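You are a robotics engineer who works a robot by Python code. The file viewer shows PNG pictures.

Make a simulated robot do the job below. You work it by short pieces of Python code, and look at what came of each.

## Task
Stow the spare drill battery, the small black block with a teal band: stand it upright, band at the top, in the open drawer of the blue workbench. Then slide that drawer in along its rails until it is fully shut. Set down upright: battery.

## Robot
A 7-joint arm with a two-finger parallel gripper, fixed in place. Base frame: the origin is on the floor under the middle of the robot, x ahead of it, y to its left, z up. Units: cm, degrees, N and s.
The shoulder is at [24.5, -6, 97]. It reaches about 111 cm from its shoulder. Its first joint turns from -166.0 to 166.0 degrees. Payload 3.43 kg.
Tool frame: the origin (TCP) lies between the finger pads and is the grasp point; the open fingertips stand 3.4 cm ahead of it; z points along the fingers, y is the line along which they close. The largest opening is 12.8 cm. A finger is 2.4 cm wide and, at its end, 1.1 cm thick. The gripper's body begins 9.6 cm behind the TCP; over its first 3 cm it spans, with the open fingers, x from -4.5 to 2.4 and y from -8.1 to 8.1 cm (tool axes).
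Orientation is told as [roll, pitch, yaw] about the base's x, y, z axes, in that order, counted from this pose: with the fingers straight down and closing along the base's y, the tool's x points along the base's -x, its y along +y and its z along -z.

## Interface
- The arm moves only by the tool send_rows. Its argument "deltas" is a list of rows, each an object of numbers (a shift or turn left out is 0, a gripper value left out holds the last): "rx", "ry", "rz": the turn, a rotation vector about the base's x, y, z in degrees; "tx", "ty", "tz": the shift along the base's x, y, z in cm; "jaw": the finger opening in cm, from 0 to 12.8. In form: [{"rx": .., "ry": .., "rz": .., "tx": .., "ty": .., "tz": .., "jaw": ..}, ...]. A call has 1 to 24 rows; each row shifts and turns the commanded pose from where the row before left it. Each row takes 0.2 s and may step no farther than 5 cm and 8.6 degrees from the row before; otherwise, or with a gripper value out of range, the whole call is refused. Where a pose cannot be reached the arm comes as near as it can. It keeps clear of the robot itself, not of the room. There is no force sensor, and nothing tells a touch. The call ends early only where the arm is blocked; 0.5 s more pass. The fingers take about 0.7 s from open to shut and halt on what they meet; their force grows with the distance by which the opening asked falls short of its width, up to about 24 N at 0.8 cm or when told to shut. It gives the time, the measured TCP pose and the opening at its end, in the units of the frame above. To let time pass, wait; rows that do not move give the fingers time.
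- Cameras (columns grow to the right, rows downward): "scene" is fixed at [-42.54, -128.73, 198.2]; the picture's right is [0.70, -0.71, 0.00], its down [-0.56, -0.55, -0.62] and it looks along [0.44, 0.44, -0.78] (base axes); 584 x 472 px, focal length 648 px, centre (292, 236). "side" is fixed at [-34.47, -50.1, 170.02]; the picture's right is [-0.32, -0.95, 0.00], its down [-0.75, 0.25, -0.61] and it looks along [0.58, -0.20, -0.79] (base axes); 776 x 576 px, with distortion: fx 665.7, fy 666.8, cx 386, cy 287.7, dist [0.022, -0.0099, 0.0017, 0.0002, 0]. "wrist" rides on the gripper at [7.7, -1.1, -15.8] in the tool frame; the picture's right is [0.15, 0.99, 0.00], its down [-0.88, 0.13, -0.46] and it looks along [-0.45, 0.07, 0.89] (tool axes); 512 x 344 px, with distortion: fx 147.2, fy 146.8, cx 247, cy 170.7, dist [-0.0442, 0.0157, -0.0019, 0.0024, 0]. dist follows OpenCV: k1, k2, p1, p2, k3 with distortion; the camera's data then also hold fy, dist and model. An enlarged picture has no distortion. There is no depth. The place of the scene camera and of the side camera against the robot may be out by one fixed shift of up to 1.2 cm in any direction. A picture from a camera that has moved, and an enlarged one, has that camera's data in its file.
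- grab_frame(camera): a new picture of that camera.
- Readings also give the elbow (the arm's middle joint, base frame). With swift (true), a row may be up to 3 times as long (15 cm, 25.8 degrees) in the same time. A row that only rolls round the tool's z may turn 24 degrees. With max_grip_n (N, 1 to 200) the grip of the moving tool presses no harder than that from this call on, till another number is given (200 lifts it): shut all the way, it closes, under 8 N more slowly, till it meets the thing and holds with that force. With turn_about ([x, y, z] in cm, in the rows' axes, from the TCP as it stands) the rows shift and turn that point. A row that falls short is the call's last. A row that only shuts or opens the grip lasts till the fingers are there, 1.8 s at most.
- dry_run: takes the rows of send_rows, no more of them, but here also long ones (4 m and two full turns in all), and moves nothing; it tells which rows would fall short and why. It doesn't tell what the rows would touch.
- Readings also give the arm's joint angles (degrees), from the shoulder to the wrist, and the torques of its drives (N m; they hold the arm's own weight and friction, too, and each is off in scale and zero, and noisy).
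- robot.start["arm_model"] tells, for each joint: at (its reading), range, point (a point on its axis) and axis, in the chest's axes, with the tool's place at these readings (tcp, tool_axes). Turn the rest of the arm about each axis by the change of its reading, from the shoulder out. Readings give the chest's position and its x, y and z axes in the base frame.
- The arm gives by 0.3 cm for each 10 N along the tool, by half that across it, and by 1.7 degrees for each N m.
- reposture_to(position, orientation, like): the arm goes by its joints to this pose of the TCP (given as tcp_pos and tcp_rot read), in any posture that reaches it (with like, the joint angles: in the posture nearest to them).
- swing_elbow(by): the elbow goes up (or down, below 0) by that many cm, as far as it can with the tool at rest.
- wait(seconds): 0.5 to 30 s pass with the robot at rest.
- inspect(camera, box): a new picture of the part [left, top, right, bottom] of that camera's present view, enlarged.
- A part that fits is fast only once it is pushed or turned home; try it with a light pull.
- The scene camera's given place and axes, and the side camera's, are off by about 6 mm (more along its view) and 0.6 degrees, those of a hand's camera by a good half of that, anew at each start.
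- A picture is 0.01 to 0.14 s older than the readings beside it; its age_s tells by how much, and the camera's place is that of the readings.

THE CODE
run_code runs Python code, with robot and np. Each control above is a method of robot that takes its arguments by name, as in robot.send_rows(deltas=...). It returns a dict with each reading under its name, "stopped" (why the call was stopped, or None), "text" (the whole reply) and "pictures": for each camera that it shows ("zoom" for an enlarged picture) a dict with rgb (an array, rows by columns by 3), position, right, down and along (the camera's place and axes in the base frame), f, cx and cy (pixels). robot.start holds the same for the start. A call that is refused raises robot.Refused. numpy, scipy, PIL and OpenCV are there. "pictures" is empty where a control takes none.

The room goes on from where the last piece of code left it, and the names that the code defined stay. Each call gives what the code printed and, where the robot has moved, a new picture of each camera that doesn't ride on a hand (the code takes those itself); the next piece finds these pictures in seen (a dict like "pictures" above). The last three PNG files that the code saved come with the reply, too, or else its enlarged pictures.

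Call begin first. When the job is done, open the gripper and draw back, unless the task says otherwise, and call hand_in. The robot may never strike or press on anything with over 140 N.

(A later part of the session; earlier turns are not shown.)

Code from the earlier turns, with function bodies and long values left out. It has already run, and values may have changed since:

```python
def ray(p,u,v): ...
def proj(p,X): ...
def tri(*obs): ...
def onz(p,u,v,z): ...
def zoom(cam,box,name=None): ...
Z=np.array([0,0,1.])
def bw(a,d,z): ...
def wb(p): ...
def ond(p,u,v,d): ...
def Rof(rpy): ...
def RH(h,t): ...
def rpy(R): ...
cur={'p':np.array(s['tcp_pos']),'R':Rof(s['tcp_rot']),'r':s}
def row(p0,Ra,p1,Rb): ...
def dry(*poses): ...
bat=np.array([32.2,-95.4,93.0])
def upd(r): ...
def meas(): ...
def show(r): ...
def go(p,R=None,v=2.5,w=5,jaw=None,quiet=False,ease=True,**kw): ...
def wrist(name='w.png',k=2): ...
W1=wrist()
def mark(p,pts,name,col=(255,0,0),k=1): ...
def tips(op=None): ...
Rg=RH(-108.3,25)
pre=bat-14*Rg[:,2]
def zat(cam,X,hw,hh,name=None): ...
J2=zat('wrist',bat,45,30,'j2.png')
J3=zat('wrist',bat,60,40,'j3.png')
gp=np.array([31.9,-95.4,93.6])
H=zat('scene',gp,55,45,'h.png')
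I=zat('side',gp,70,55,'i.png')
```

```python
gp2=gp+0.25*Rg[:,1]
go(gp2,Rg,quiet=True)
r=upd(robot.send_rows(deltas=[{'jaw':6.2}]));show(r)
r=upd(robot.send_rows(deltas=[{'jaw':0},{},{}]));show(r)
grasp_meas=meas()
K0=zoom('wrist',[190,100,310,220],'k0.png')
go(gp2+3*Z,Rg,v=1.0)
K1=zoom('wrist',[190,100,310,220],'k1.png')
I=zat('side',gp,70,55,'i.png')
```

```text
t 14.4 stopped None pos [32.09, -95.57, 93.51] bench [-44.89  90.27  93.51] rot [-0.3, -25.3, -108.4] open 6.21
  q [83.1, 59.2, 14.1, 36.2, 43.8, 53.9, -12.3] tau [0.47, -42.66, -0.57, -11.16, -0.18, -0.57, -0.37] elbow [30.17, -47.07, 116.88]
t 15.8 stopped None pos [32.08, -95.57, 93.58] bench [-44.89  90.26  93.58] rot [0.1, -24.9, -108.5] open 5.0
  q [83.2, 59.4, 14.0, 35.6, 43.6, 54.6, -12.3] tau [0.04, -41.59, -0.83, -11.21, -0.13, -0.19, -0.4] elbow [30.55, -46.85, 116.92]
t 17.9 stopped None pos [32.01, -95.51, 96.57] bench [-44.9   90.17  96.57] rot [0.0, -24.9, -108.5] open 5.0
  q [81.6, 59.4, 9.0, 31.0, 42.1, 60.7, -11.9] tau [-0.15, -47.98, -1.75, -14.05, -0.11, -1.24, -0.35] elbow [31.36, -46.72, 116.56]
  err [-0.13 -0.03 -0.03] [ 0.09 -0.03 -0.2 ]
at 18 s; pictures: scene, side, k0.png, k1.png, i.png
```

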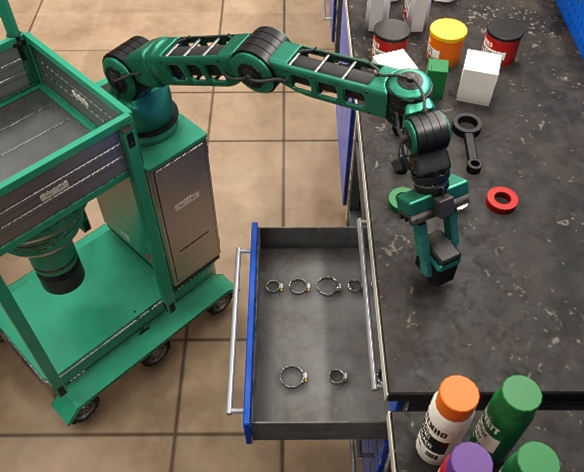

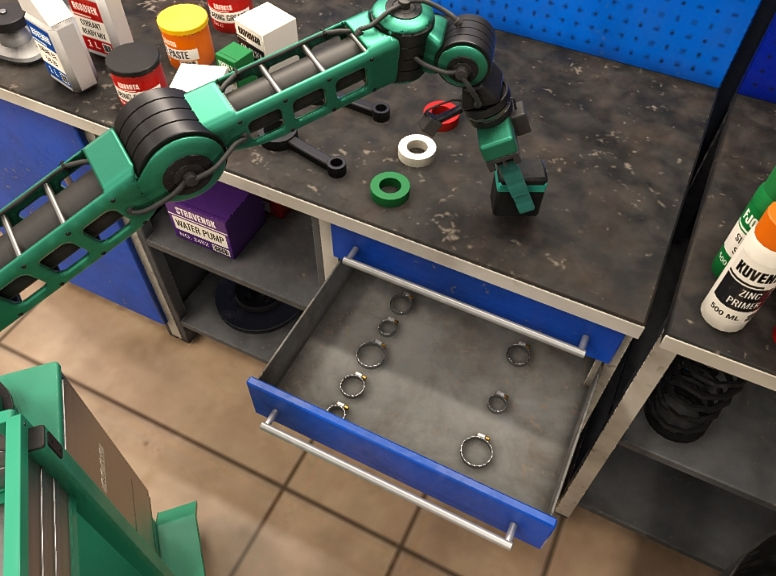

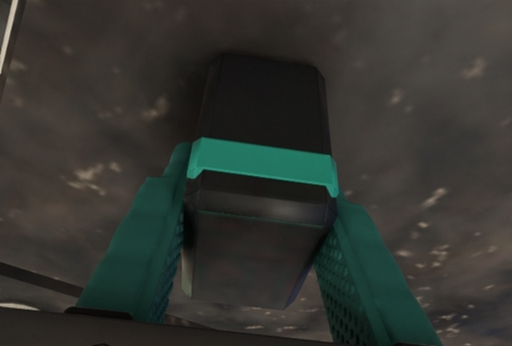

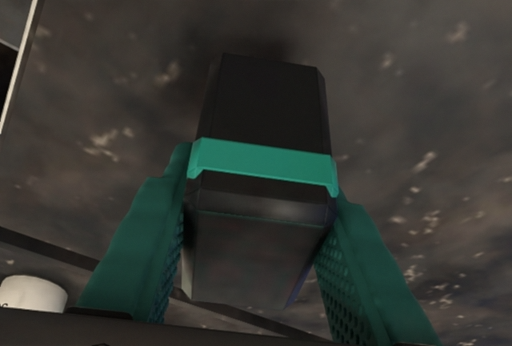

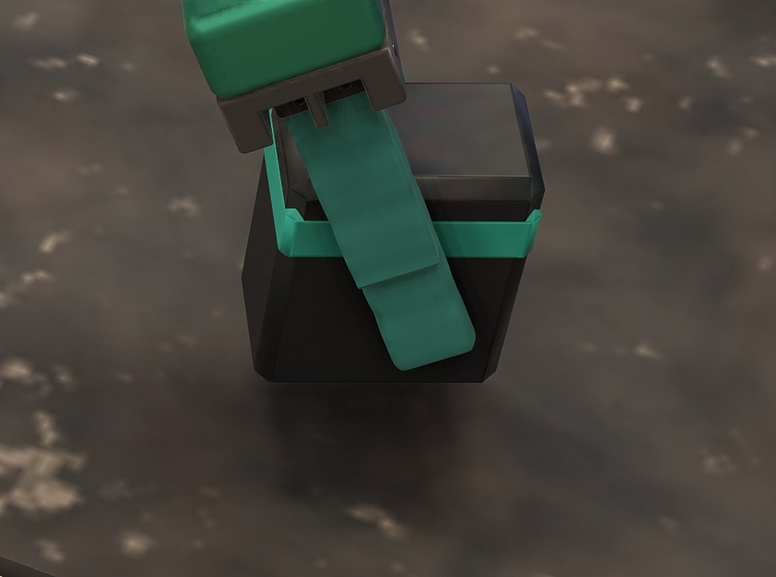

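```python
Rp=RH(-45,25)
p1=cur['p']+np.array([0,2,3.]);p2=bw(-40.5,65,100);p3=bw(-40.5,65,78)
print(dry((p1,Rg),(p2,Rp),(p3,Rp),(bw(-40.5,65,64.5),Rp))['text'])
go(p1,Rg,v=1.2,quiet=True)
go(p2,Rp,v=2,w=4)
W5=wrist('w5.png');J5=zoom('wrist',[110,0,390,190])
go(p3,Rp,v=2)
W6=wrist('w6.png')
K2=zoom('wrist',[190,100,310,220],'k2.png')
```

```text
every row is in reach
t 24.2 stopped None pos [17.04, -74.42, 99.97] bench [-40.57  64.67  99.97] rot [-0.1, -24.9, -45.3] open 5.0
  q [132.4, 32.1, 40.2, 87.1, -1.0, 52.1, -53.2] tau [-0.02, -31.56, 4.59, -13.41, -1.02, -0.7, -0.37] elbow [8.45, -27.19, 133.96]
  err [-0.28  0.18 -0.03] [ 0.01  0.13 -0.34]
t 27.2 stopped None pos [16.96, -74.41, 78.11] bench [-40.62  64.61  78.11] rot [-0.2, -25.0, -45.3] open 5.0
  q [128.1, 46.1, 34.0, 97.3, 1.8, 28.9, -61.4] tau [-0.58, -36.12, 5.89, -10.27, -1.28, -0.54, -0.32] elbow [4.54, -35.41, 125.97]
  err [-0.36  0.19  0.11] [-0.13  0.13 -0.38]
at 27 s; pictures: scene, side, w5.png, w6.png, k2.png
```

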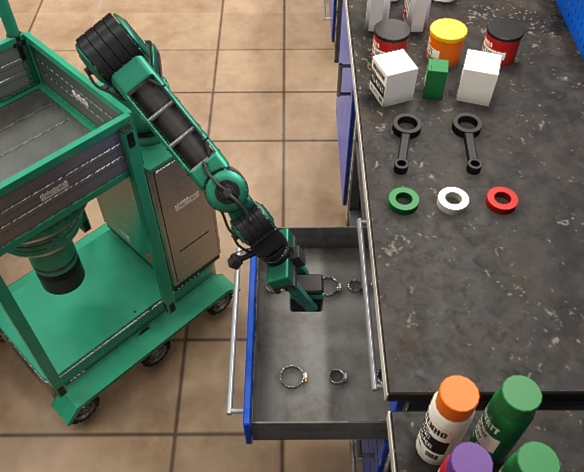

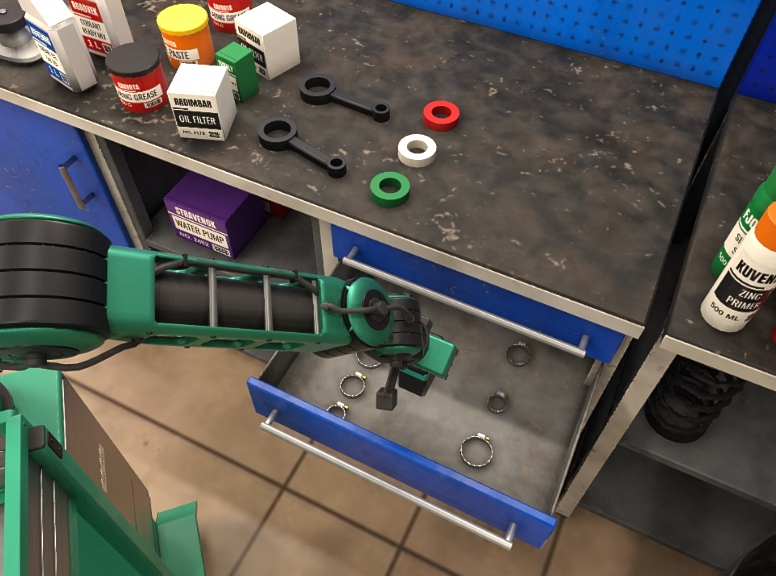

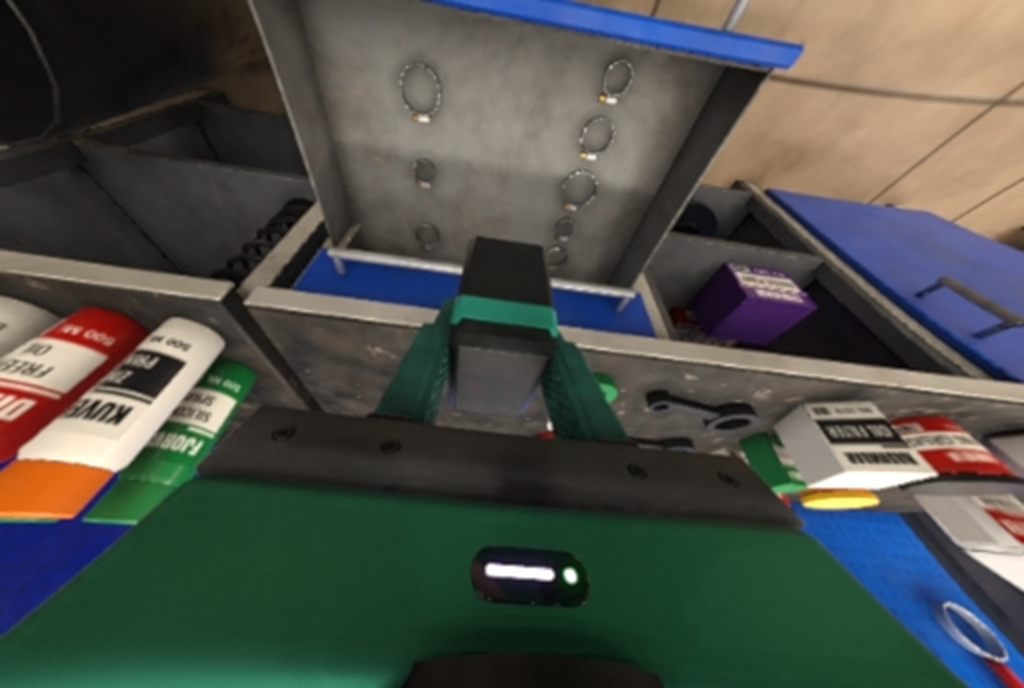

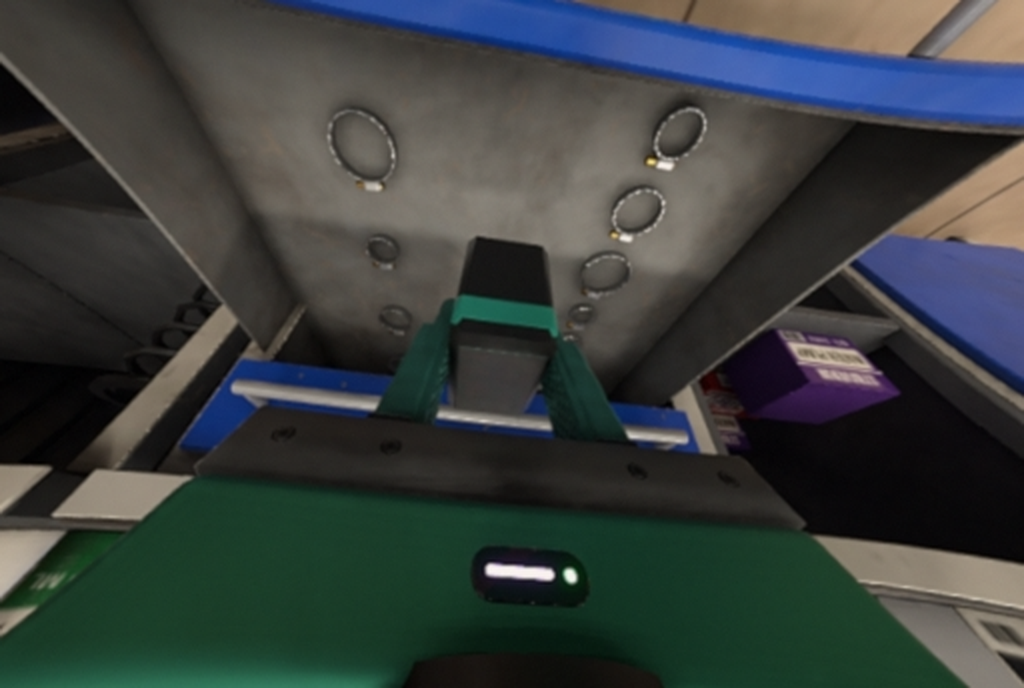

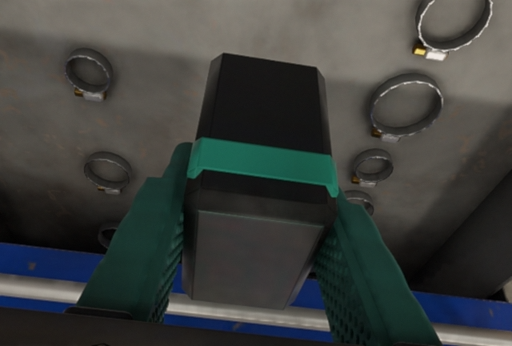

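```python
def h2(p,u,v): return (p,(u+.5)/2-.5,(v+.5)/2-.5)
for n,a,b,c in [('big housing',(424,175),(423,118),(373,186)),('c1 housing',(597,162),(612,100),(665,165)),('c2 housing',(581,207),(592,157),(626,238)),('big centre',(422,152),(420,89),(362,146))]:
    X,e=tri(h2(W1,*a),h2(W5,*b),h2(W6,*c));print(n,wb(X),e)
X,e=tri(h2(W1,338,297),h2(W5,328,252),h2(W6,234,387));print('upper handle end',wb(X),e)
L1=zoom('wrist',[80,130,200,230],'l1.png')
L2=zoom('wrist',[150,40,230,110],'l2.png')
L3=zoom('wrist',[280,150,380,240],'l3.png')
```

```text
big housing [-53.17  64.8   61.96] [0.13, 0.1, 0.08]
c1 housing [-28.25  59.12  62.23] [0.1, 0.04, 0.06]
c2 housing [-28.11  66.06  61.95] [0.11, 0.08, 0.03]
big centre [-53.28  61.45  62.34] [0.16, 0.08, 0.13]
upper handle end [-64.01  78.06  77.45] [0.09, 0.07, 0.03]
at 27 s; pictures: l1.png, l2.png, l3.png
```

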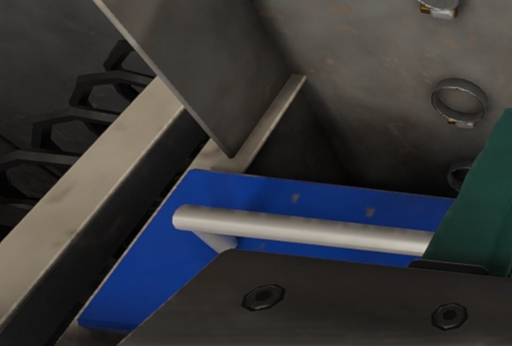

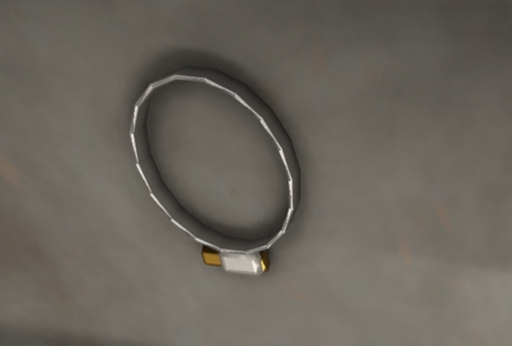

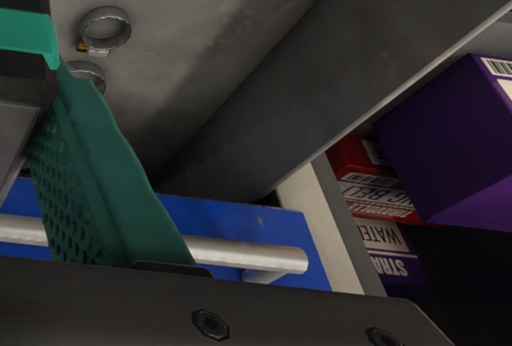

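```python
go(bw(-40.7,65,71),Rp,v=1.2)
W7=wrist('w7.png')
for zz in (69.5,69,68.5,68.1,67.7,67.4):
    r=go(bw(-40.7,65,zz),Rp,v=0.5,quiet=True)
    print(zz,r['tcp_pos'],r['tcp_rot'],r['joint torques'],r['opening'])
K3=zoom('wrist',[190,100,310,220],'k3.png')
H=zat('scene',cur['p']-3*Z,45,36,'h.png')
```

```text
t 29.3 stopped None pos [16.96, -74.67, 70.86] bench [-40.81  64.79  70.86] rot [-0.1, -25.0, -45.3] open 5.0
  q [126.6, 52.6, 31.8, 97.1, 2.1, 23.0, -64.1] tau [-0.63, -38.01, 5.98, -9.47, -1.4, -0.64, -0.35] elbow [3.19, -38.11, 121.89]
  err [-0.22  0.07 -0.14] [-0.06  0.06 -0.34]
69.5 [16.92, -74.67, 69.53] [-0.1, -25.0, -45.3] [0.07, -38.1, 5.74, -8.4, -1.31, -0.64, -0.25] 5.0
69 [16.85, -74.6, 69.03] [-0.1, -25.0, -45.3] [0.47, -39.42, 6.89, -9.07, -1.52, -0.55, -0.3] 5.0
68.5 [16.98, -74.62, 68.51] [-0.1, -25.0, -45.3] [-0.39, -38.66, 5.94, -9.24, -1.52, -0.52, -0.33] 5.0
68.1 [16.86, -74.53, 68.13] [-0.1, -25.0, -45.3] [0.32, -38.69, 6.14, -9.21, -1.45, -0.52, -0.39] 5.0
67.7 [16.72, -74.57, 67.77] [-0.1, -24.9, -45.2] [-0.19, -38.66, 6.3, -7.89, -1.47, -0.61, -0.36] 5.0
67.4 [16.78, -74.77, 67.32] [-0.1, -24.9, -45.2] [0.07, -39.19, 7.02, -8.42, -1.45, -0.56, -0.37] 5.0
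at 33 s; pictures: scene, side, w7.png, k3.png, h.png
```

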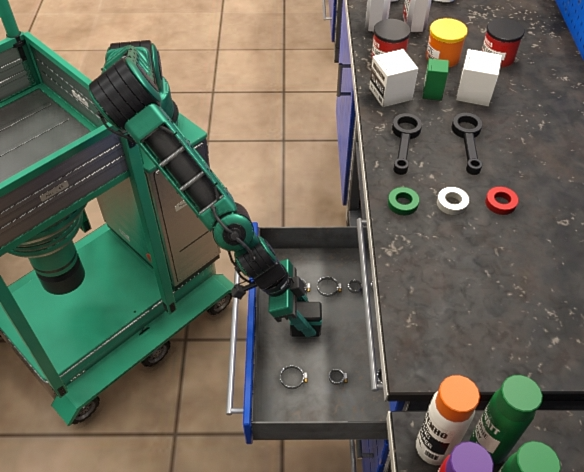

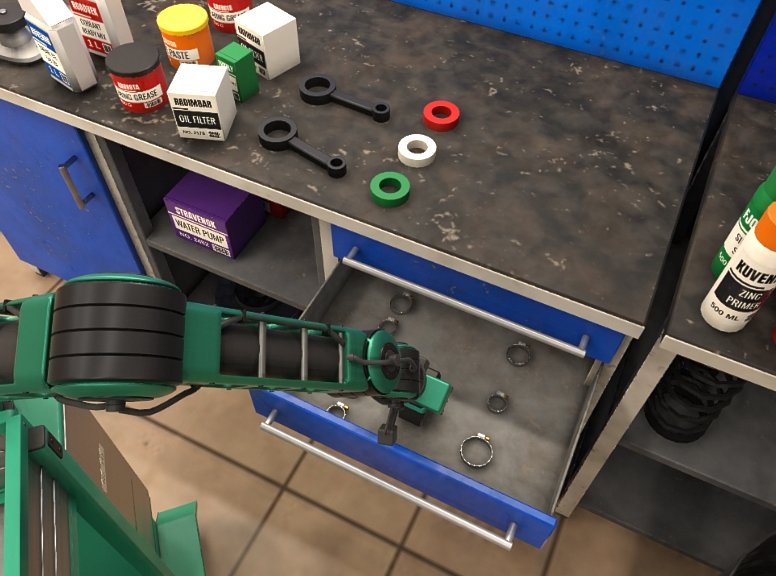

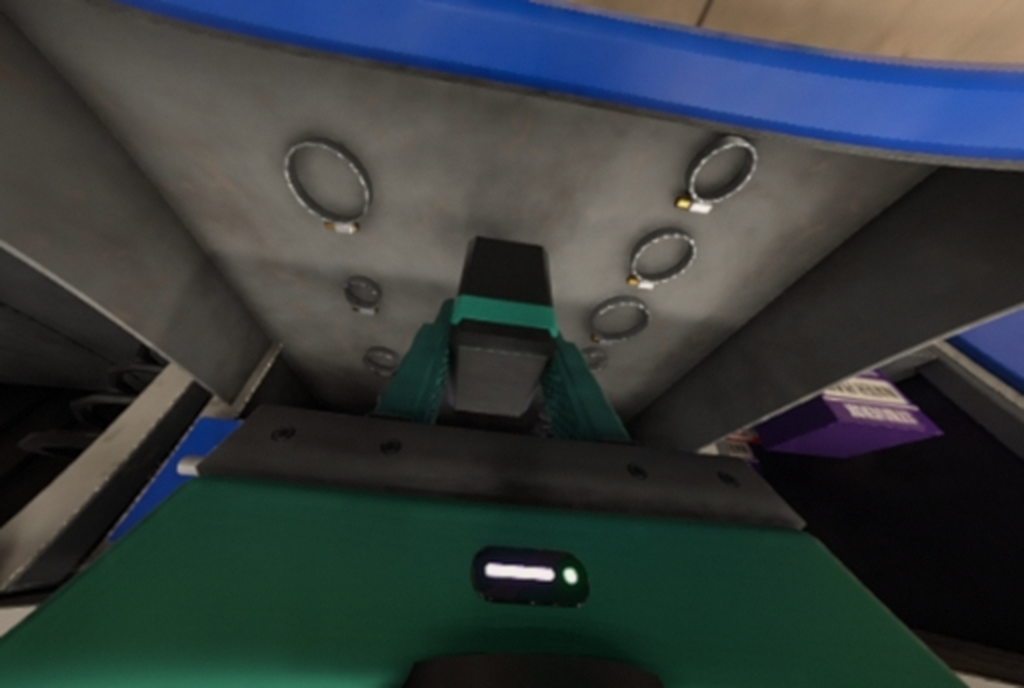

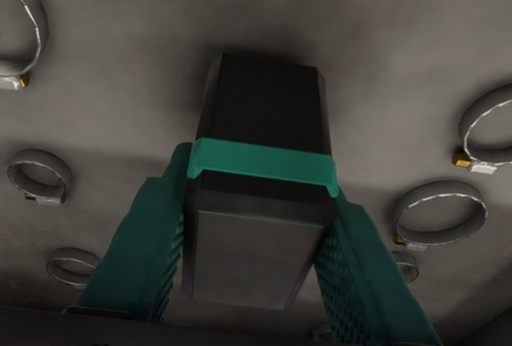

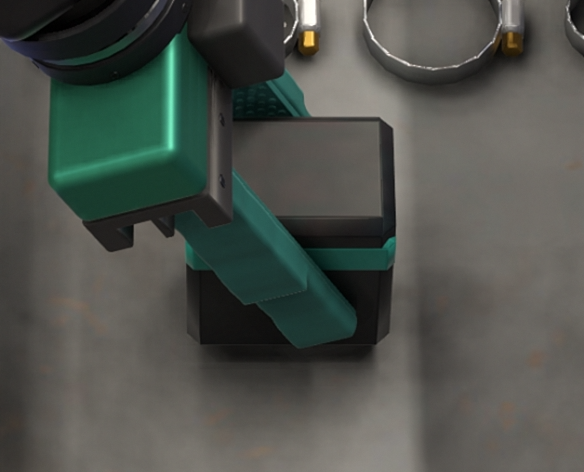

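```python
for zz in np.arange(67.15,65.4,-0.2):
    r=go(bw(-40.7,65,zz),Rp,v=0.5,quiet=True)
    print(round(zz,2),r['tcp_pos'],r['tcp_rot'],r['joint torques'],r['opening'])
    if r['joint torques'][1]>-35.5 or r['joint torques'][4]>-0.85: break
K3=zoom('wrist',[190,100,310,220],'k3.png')
H=zat('scene',cur['p']-3*Z,45,36,'h.png')
```

```text
67.15 [17.01, -74.59, 67.23] [0.0, -25.0, -45.3] [-0.41, -39.25, 6.27, -8.51, -1.51, -0.57, -0.23] 5.0
66.95 [16.88, -74.69, 67.1] [-0.1, -25.0, -45.3] [-0.17, -39.2, 5.9, -8.59, -1.57, -0.6, -0.35] 5.0
66.75 [16.81, -74.51, 66.87] [0.0, -25.0, -45.3] [-0.06, -38.48, 7.07, -8.35, -1.53, -0.55, -0.31] 5.0
66.55 [16.87, -74.61, 66.69] [0.0, -25.0, -45.3] [0.31, -39.19, 6.05, -8.88, -1.35, -0.55, -0.2] 5.0
66.35 [16.93, -74.49, 66.62] [-0.1, -25.0, -45.3] [-0.48, -38.05, 5.95, -7.92, -1.46, -0.44, -0.35] 5.0
66.15 [16.92, -74.49, 66.61] [0.0, -24.9, -45.4] [-0.37, -34.32, 4.93, -7.56, -1.02, -0.64, -0.37] 5.0
at 36 s; pictures: scene, side, k3.png, h.png
```

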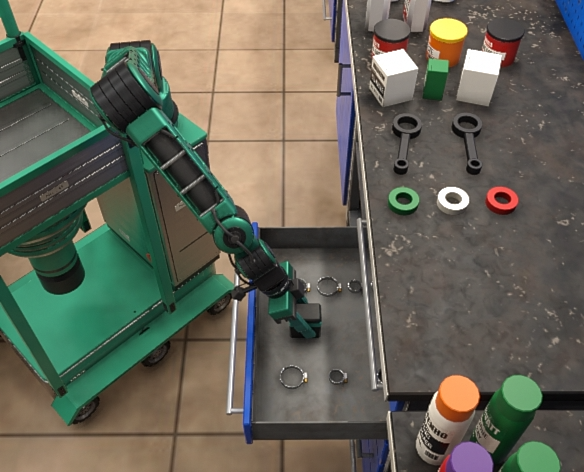

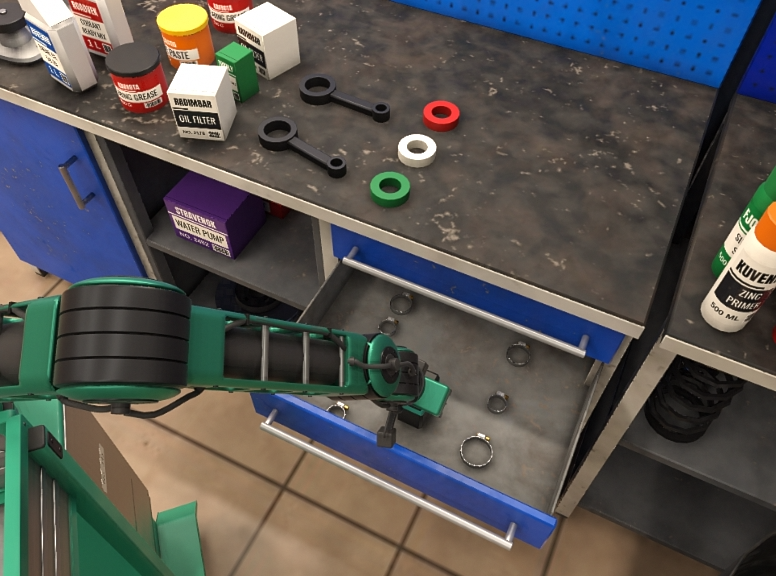

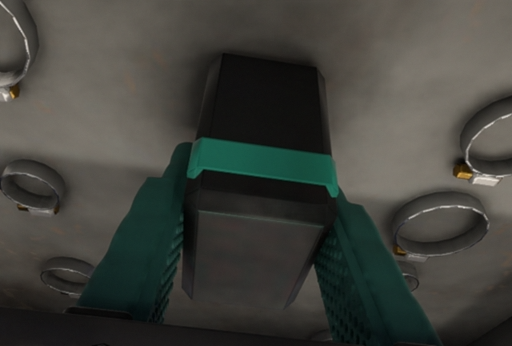

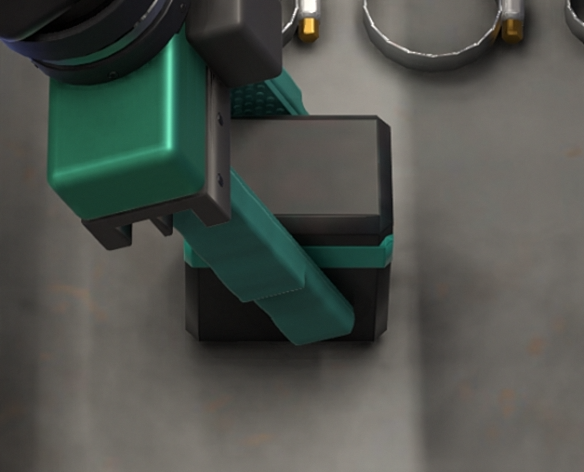

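```python
go(bw(-40.7,65,66.3),Rp,quiet=True)
r=upd(robot.send_rows(deltas=[{'jaw':5.6},{}]));show(r)
r=upd(robot.send_rows(deltas=[{'jaw':8.5},{}]));show(r)
go(bw(-40.7,63,77),Rp,v=1.5)
W8=wrist('w8.png')
go(bw(-40.7,50,82),Rp,v=2)
W9=wrist('w9.png')
print(cur['r']['text'])
```

```text
t 37.3 stopped None pos [16.81, -74.66, 66.37] bench [-40.91  64.68  66.37] rot [-0.1, -25.0, -44.8] open 5.58
  q [125.9, 57.1, 30.9, 96.2, 2.4, 20.0, -66.4] tau [-0.08, -35.13, 5.15, -6.83, -0.91, -0.33, -0.27] elbow [2.67, -39.93, 118.6]
t 38.3 stopped None pos [16.83, -74.64, 66.41] bench [-40.88  64.68  66.41] rot [-0.1, -24.9, -44.8] open 8.5
  q [125.9, 57.0, 30.9, 96.2, 2.5, 20.0, -66.4] tau [-0.43, -35.0, 5.3, -7.11, -0.88, -0.22, -0.38] elbow [2.73, -39.55, 118.76]
t 40.7 stopped None pos [15.48, -73.22, 77.13] bench [-40.83  62.72  77.13] rot [-0.2, -24.9, -44.8] open 8.5
  q [129.9, 46.3, 33.5, 98.7, 1.0, 28.2, -63.4] tau [0.12, -32.14, 4.3, -8.51, -0.85, -0.18, -0.4] elbow [3.66, -34.7, 126.16]
  err [-0.29  0.11  0.13] [-0.06  0.2   0.12]
t 42.9 stopped None pos [6.22, -63.99, 82.04] bench [-40.85  49.65  82.04] rot [-0.2, -24.9, -44.8] open 8.5
  q [143.0, 37.2, 31.8, 107.1, -6.9, 32.5, -68.8] tau [-0.4, -28.96, 3.04, -8.38, -0.89, -0.12, -0.32] elbow [1.58, -26.25, 131.22]
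  err [-0.36  0.14  0.04] [-0.06  0.2   0.12]
t: 42.9
tcp_pos: [6.22, -63.99, 82.04]
tcp_rot: [-0.2, -24.9, -44.8]
opening: 8.5
joint angles: [143.0, 37.2, 31.8, 107.1, -6.9, 32.5, -68.8]
joint torques: [-0.4, -28.96, 3.04, -8.38, -0.89, -0.12, -0.32]
elbow: [1.58, -26.25, 131.22]
joints allow a turn about the tool's z of: [200.0, -110.0]
chest position: [25.72, -0.0, 96.73]
chest axes: [[0.9999, 0.0, -0.0135], [0.0, 1.0, 0.0001], [0.0135, -0.0001, 0.9999]]
at 43 s; pictures: scene, side, w8.png, w9.png
```

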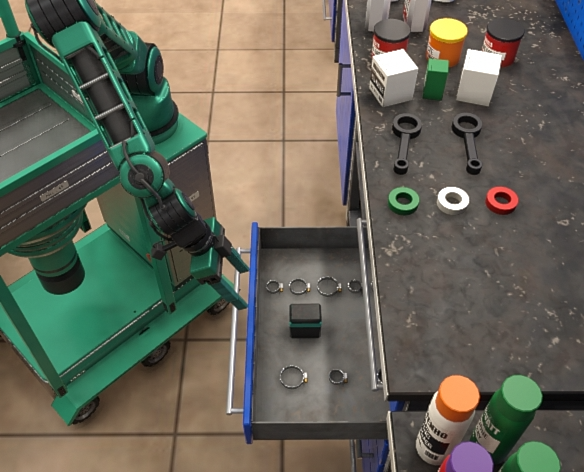

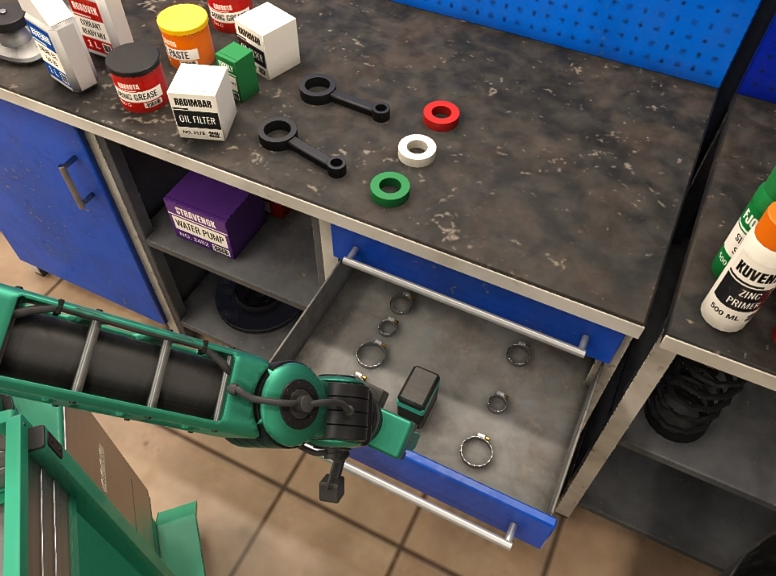

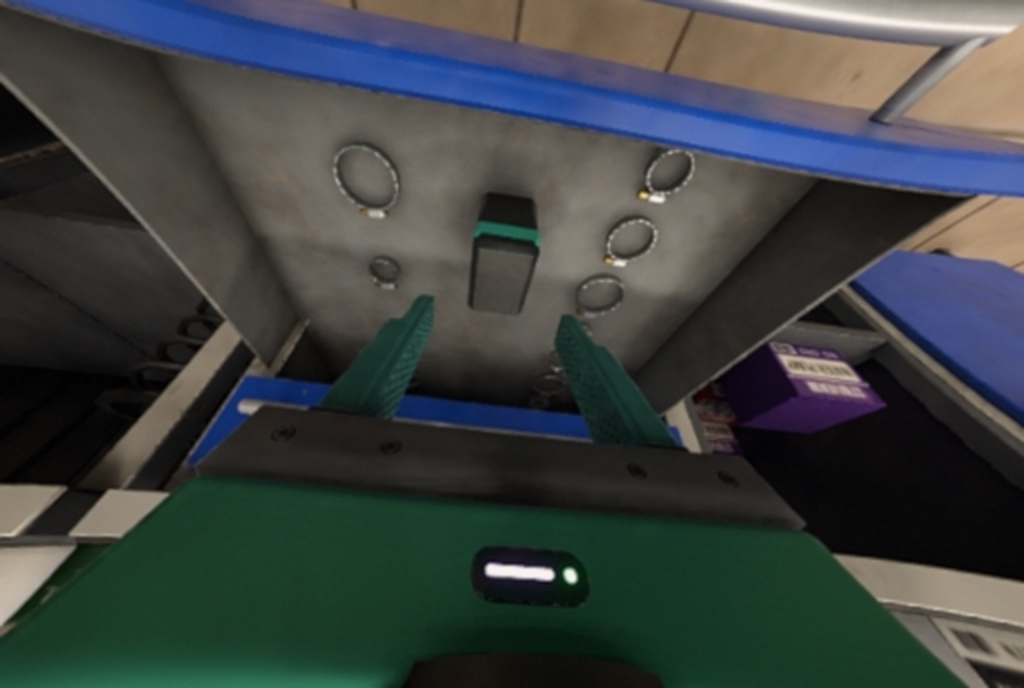

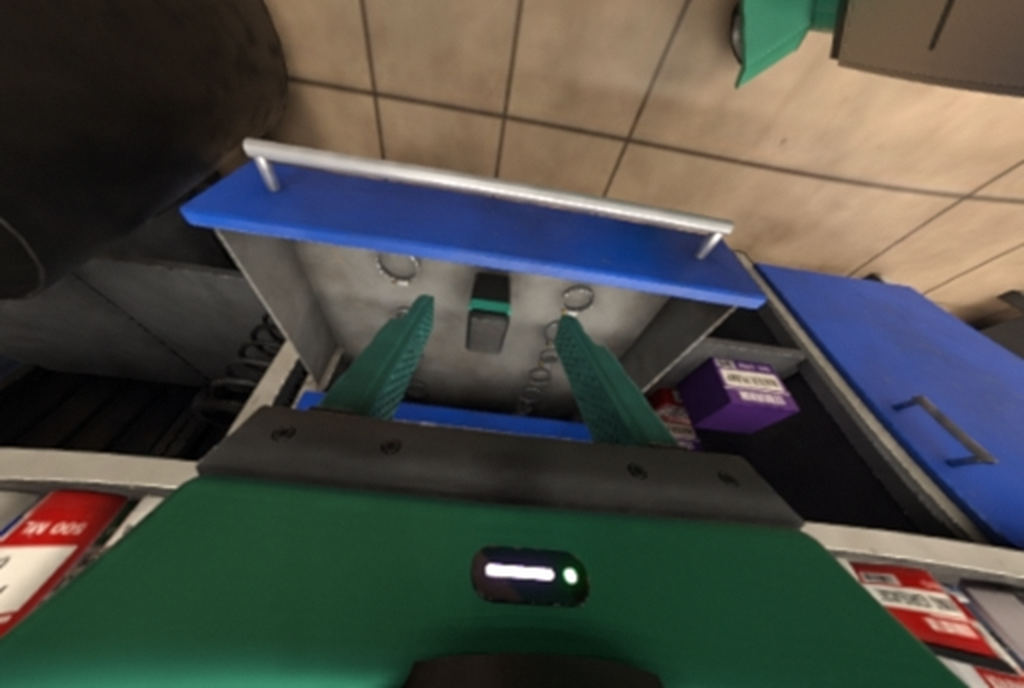

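```python
for n,obs in [('handle end L',[(W1,302,2),(W9,246,146)]),('handle end R',[(W1,722,80),(W9,732,228)]),
 ('post root L',[(W1,318,47),(W9,274,189)]),('post root R',[(W1,697,115),(W9,701,256),(W8,880,120)]),
 ('front top outer L',[(W1,243,49),(W9,181,208)]),('front top inner L',[(W1,249,68),(W9,190,223)]),
 ('front top outer R',[(W1,754,141),(W9,766,298),(W5,803,46)]),
 ('upper front bottom L',[(W1,330,291),(W5,321,249),(W6,240,360),(W8,246,376)]),
 ('bat top near L',[(W8,478,251),(W9,472,318)]),('bat top far R',[(W8,518,314),(W9,498,352)])]:
    X,e=tri(*[h2(*o) for o in obs]);print(n,wb(X),e)
for h,t in [(-45,45),(-45,55),(-45,60),(-60,55),(-60,60),(-75,60)]:
    R=RH(h,t)
    f=lambda d,zz: bw(-41,d,zz)-3.4*R[:,2]
    print(h,t,dry((f(47,78),R),(f(47,68),R),(f(65,68),R),(f(83,68),R))['text'])
```

```text
handle end L [-63.91  48.33  65.84] [0.29, 0.29]
handle end R [-19.38  48.13  66.2 ] [0.09, 0.09]
post root L [-62.94  51.44  66.38] [0.0, 0.0]
post root R [-19.93  51.46  65.82] [0.11, 0.21, 0.26]
front top outer L [-68.13  51.74  71.2 ] [0.12, 0.12]
front top inner L [-68.25  53.07  71.28] [0.11, 0.11]
front top outer R [-15.41  51.62  71.43] [0.07, 0.05, 0.05]
upper front bottom L [-68.47  81.88  72.43] [0.27, 0.11, 0.03, 0.15]
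bat top near L [-42.78  61.55  70.09] [0.03, 0.03]
bat top far R [-38.85  66.92  70.53] [0.04, 0.04]
-45 45 every row is in reach
-45 55 every row is in reach
-45 60 would fall short: row 2, 3 (row 2: the arm would meet the robot's body; short by 3.4 cm and 0.0 degrees; another posture of the arm reaches the last pose)
-60 55 every row is in reach
-60 60 every row is in reach
-75 60 every row is in reach
at 43 s; pictures: scene, side
```

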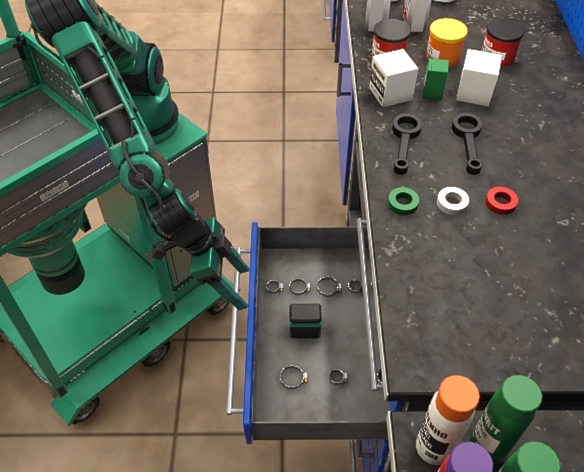

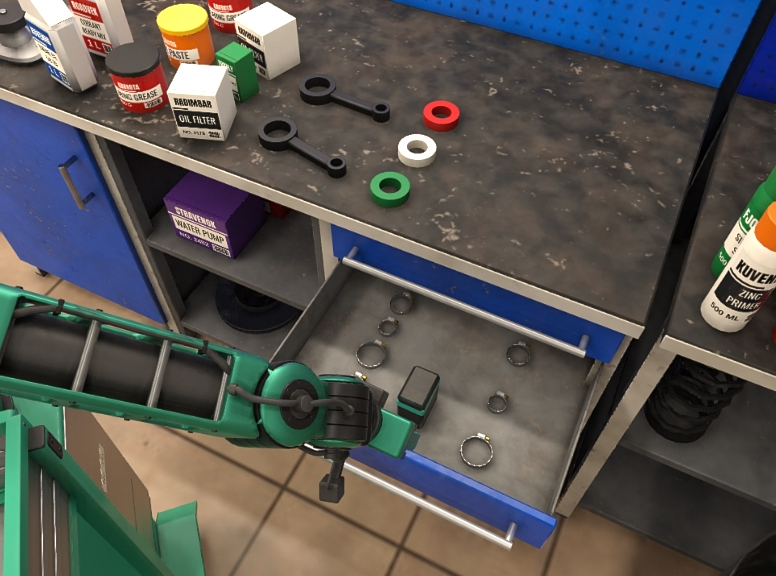

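```python
Rs=RH(-45,48)
tipf=lambda d,zz,a=-41.7: bw(a,d,zz)-3.4*Rs[:,2]
print(dry((tipf(51,79),Rs),(tipf(48.5,73),Rs),(tipf(49.7,68.4),Rs),(tipf(65,68.4),Rs),(tipf(82,68.4),Rs))['text'])
go(tipf(51,79),Rs,v=1.5,w=3,jaw=5)
go(tipf(48.5,73),Rs,v=1.2)
W10=wrist('w10.png')
H=zat('scene',tipf(50,70),50,40,'h.png')
```

```text
every row is in reach
t 45.3 stopped None pos [4.46, -63.82, 81.32] bench [-41.97  48.28  81.32] rot [-0.1, -48.0, -44.9] open 4.98
  q [151.9, 44.6, 26.2, 109.1, -33.6, 23.5, -72.2] tau [-0.07, -30.55, 4.77, -7.35, -1.84, -0.17, -0.3] elbow [-5.26, -23.89, 126.95]
  err [-0.33 -0.06  0.04] [-0.05  0.05  0.03]
t 47.3 stopped None pos [2.74, -61.95, 75.36] bench [-41.87  45.74  75.36] rot [-0.1, -48.1, -45.0] open 4.98
  q [151.9, 50.1, 22.4, 109.1, -34.2, 21.2, -78.3] tau [-0.44, -31.69, 3.55, -6.02, -1.63, -0.31, -0.31] elbow [-7.74, -24.94, 123.28]
  err [-0.28  0.04  0.08] [-0.12 -0.02 -0.07]
at 47 s; pictures: scene, side, w10.png, h.png
```

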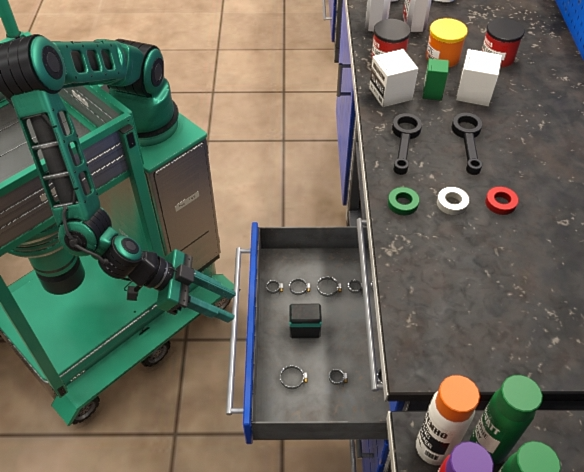

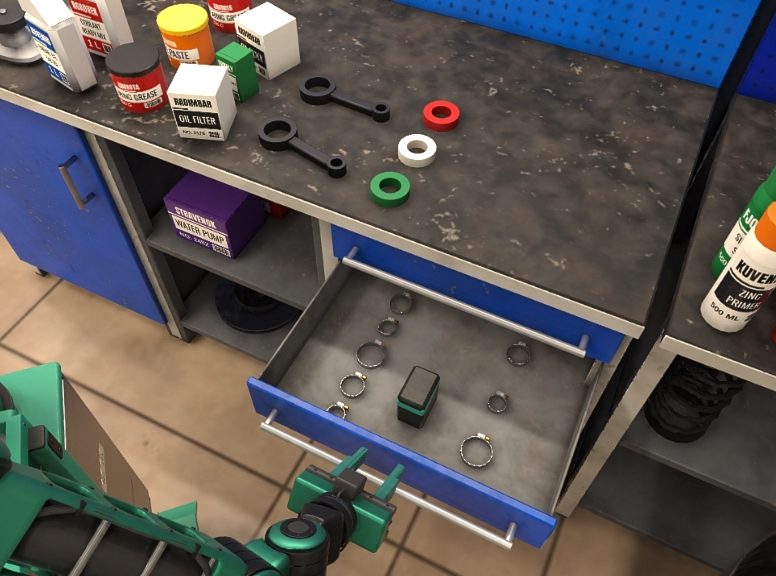

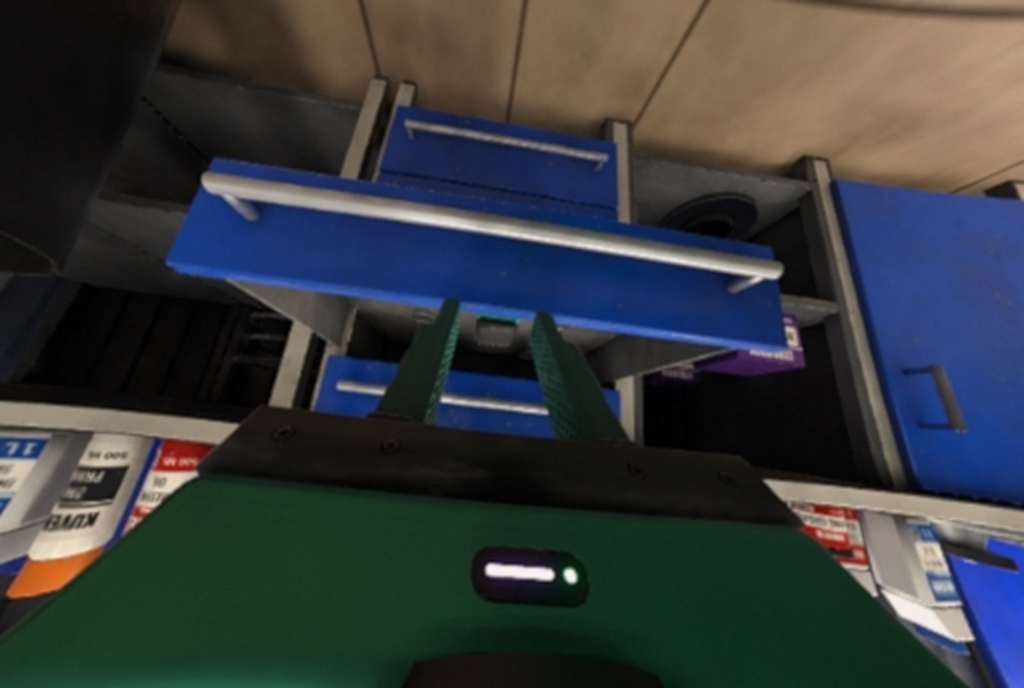

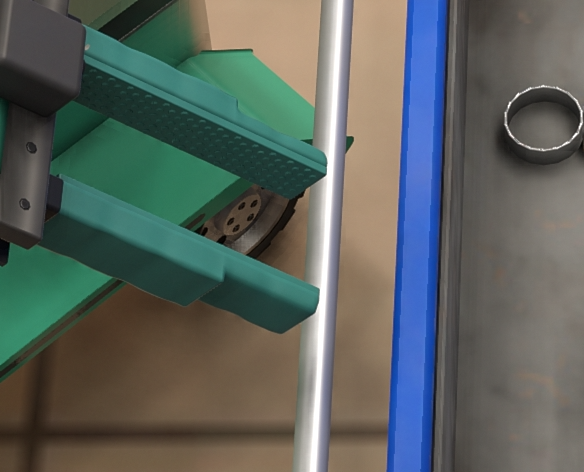

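```python
for n,obs in [('handle end L',[(W1,302,2),(W9,246,146),(W10,204,181)]),('handle end R',[(W1,722,80),(W9,732,228),(W10,781,270)]),
 ('front top outer L',[(W1,243,49),(W9,181,208),(W10,167,263)]),('front top outer R',[(W1,754,141),(W9,766,298),(W10,787,346)])]:
    X,e=tri(*[h2(*o) for o in obs]);print(n,wb(X),e)
def tipnow():
    P,R=meas();return wb(P+3.4*R[:,2])
go(tipf(50,68.3),Rs,v=0.8);print(tipnow())
H=zat('scene',tipf(52,68),50,40,'h.png')
for d in (50.5,51,51.5,52,53,54):
    r=go(tipf(d,68.3),Rs,v=0.5,quiet=True);print(d,tipnow(),r['tcp_rot'],r['joint torques'])
H2=zat('scene',tipf(58,68),50,40,'h2.png')
W11=wrist('w11.png')
```

```text
handle end L [-64.27  48.29  65.55] [0.49, 0.12, 0.39]
handle end R [-18.89  48.23  65.53] [0.19, 0.17, 0.17]
front top outer L [-68.39  51.77  70.99] [0.21, 0.07, 0.18]
front top outer R [-14.76  51.88  70.74] [0.11, 0.19, 0.1]
t 49.6 stopped None pos [3.93, -62.94, 70.78] bench [-41.73  47.28  70.78] rot [-0.1, -48.1, -44.9] open 4.98
  q [140.3, 53.2, 7.2, 107.4, -44.8, 15.2, -76.6] tau [-0.52, -33.04, 1.49, -5.38, -1.68, -0.33, -0.34] elbow [-5.24, -31.27, 120.84]
  err [-0.15  0.12  0.2 ] [-0.12 -0.02  0.03]
[-41.73  49.81  68.51]
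50.5 [-41.71  50.21  68.31] [-0.1, -48.0, -44.9] [-0.4, -34.05, 1.73, -5.62, -1.77, -0.38, -0.31]
51 [-41.8   50.78  68.58] [-0.1, -48.1, -45.0] [-0.95, -33.5, 1.59, -5.92, -2.09, -0.36, -0.22]
51.5 [-41.83  51.18  68.44] [0.0, -48.1, -45.0] [-2.26, -34.27, 3.11, -5.57, -2.24, -0.66, -0.21]
52 [-41.92  51.69  68.39] [0.0, -48.1, -45.0] [-2.55, -33.59, 2.77, -4.86, -1.95, -0.42, -0.43]
53 [-41.9   52.67  68.34] [-0.2, -48.0, -44.9] [-2.0, -33.25, 3.46, -6.24, -2.11, -0.6, -0.34]
54 [-41.83  53.58  68.37] [-0.3, -48.0, -44.9] [-2.2, -32.38, 3.42, -4.91, -2.42, -0.17, -0.33]
at 55 s; pictures: scene, side, h.png, h2.png, w11.png
```

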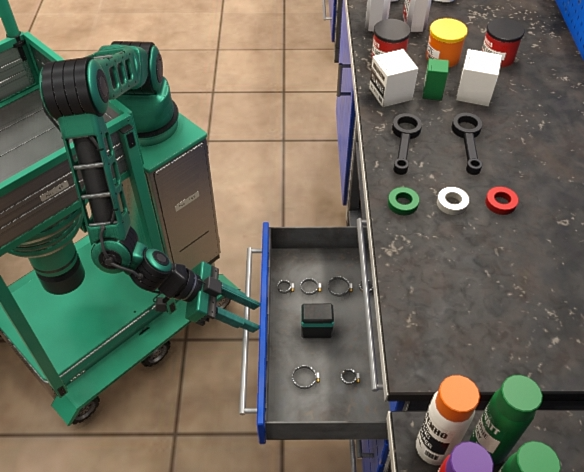

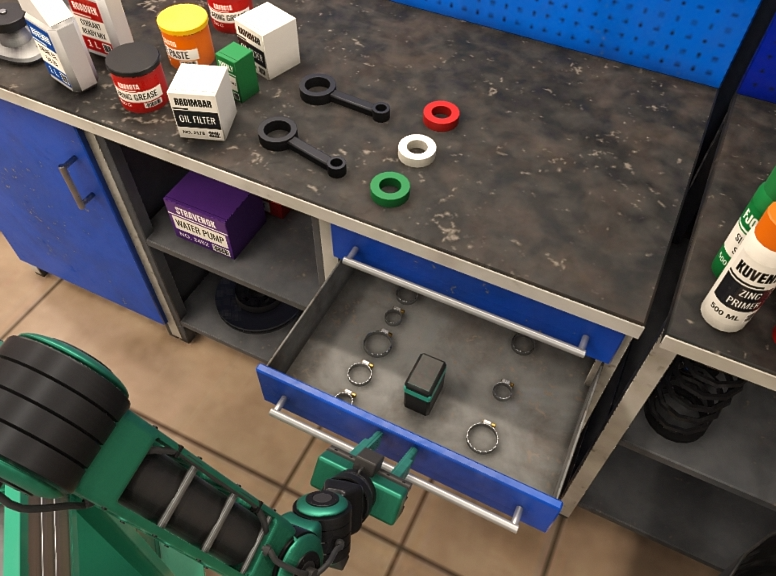

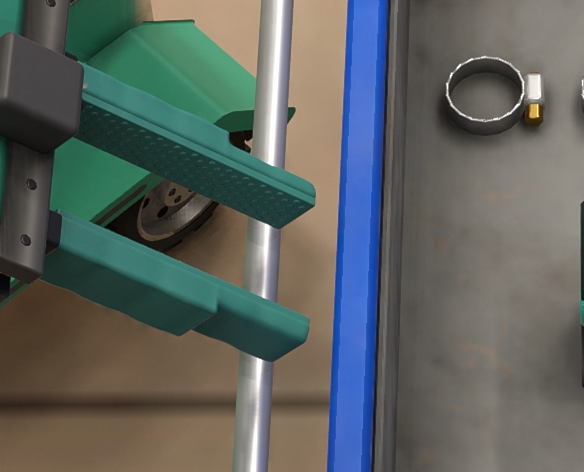

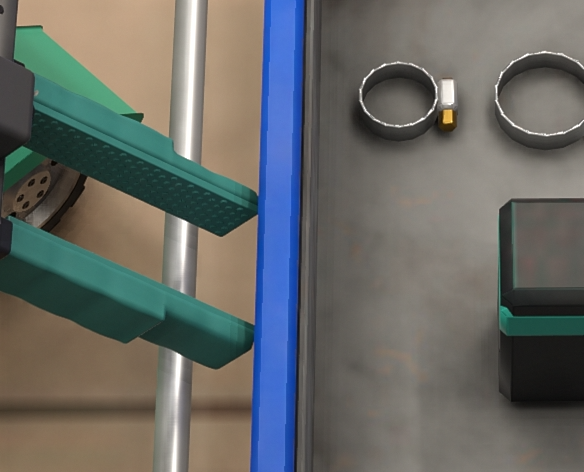

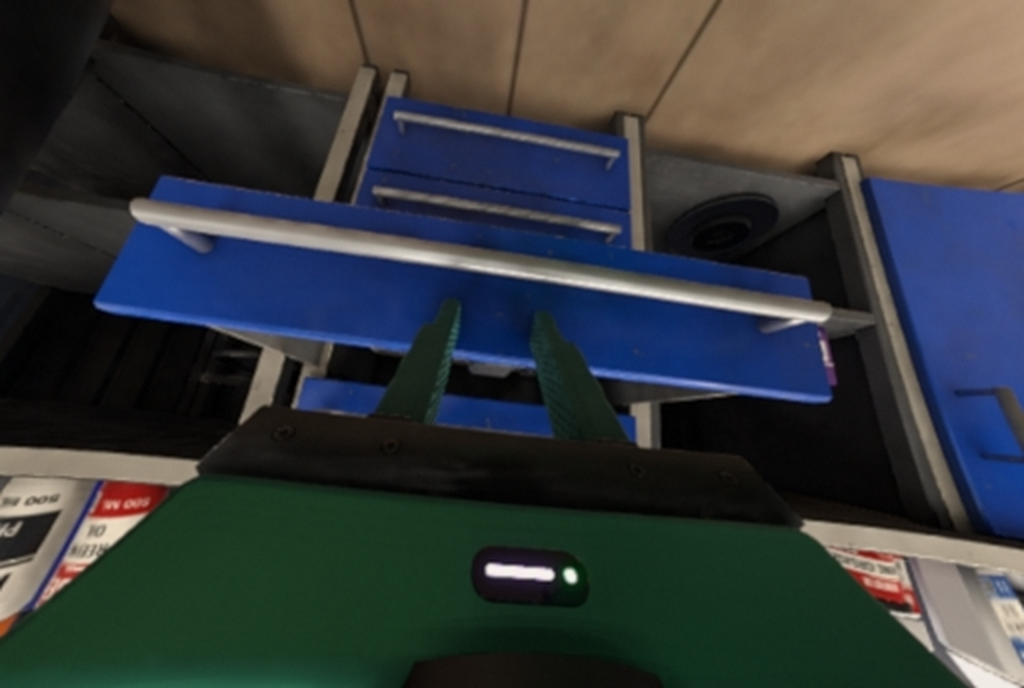

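```python
for d in (59,63,65,67,70):
    r=go(tipf(d,68.2),Rs,v=0.6,quiet=True);print(d,tipnow(),r['tcp_rot'],r['joint torques'])
    if d==65: Ia=zoom('side',[380,260,520,400],'ia.png')
    if r['stopped'] or r['joint torques'][0]<-8: break
Ib=zoom('side',[380,260,520,400],'ib.png')
Kb=zoom('wrist',[200,140,300,215],'kb.png')
```

```text
59 [-41.71  58.68  68.22] [0.0, -48.0, -45.0] [-2.07, -35.59, 4.16, -7.31, -2.55, -0.86, -0.2]
63 [-41.85  62.57  68.34] [-0.1, -48.0, -44.9] [-2.24, -35.9, 4.2, -7.48, -2.44, -0.78, -0.22]
65 [-41.74  64.58  68.33] [0.0, -48.0, -44.9] [-1.45, -34.72, 4.48, -7.23, -1.98, -0.82, -0.27]
67 [-41.86  66.58  68.3 ] [0.0, -48.0, -44.9] [-2.15, -34.36, 3.74, -7.41, -1.96, -0.85, -0.32]
70 [-41.91  69.72  68.15] [-0.2, -48.1, -44.8] [-0.9, -34.8, 3.13, -6.27, -1.8, -0.4, -0.42]
at 64 s; pictures: scene, side, ia.png, ib.png, kb.png
```

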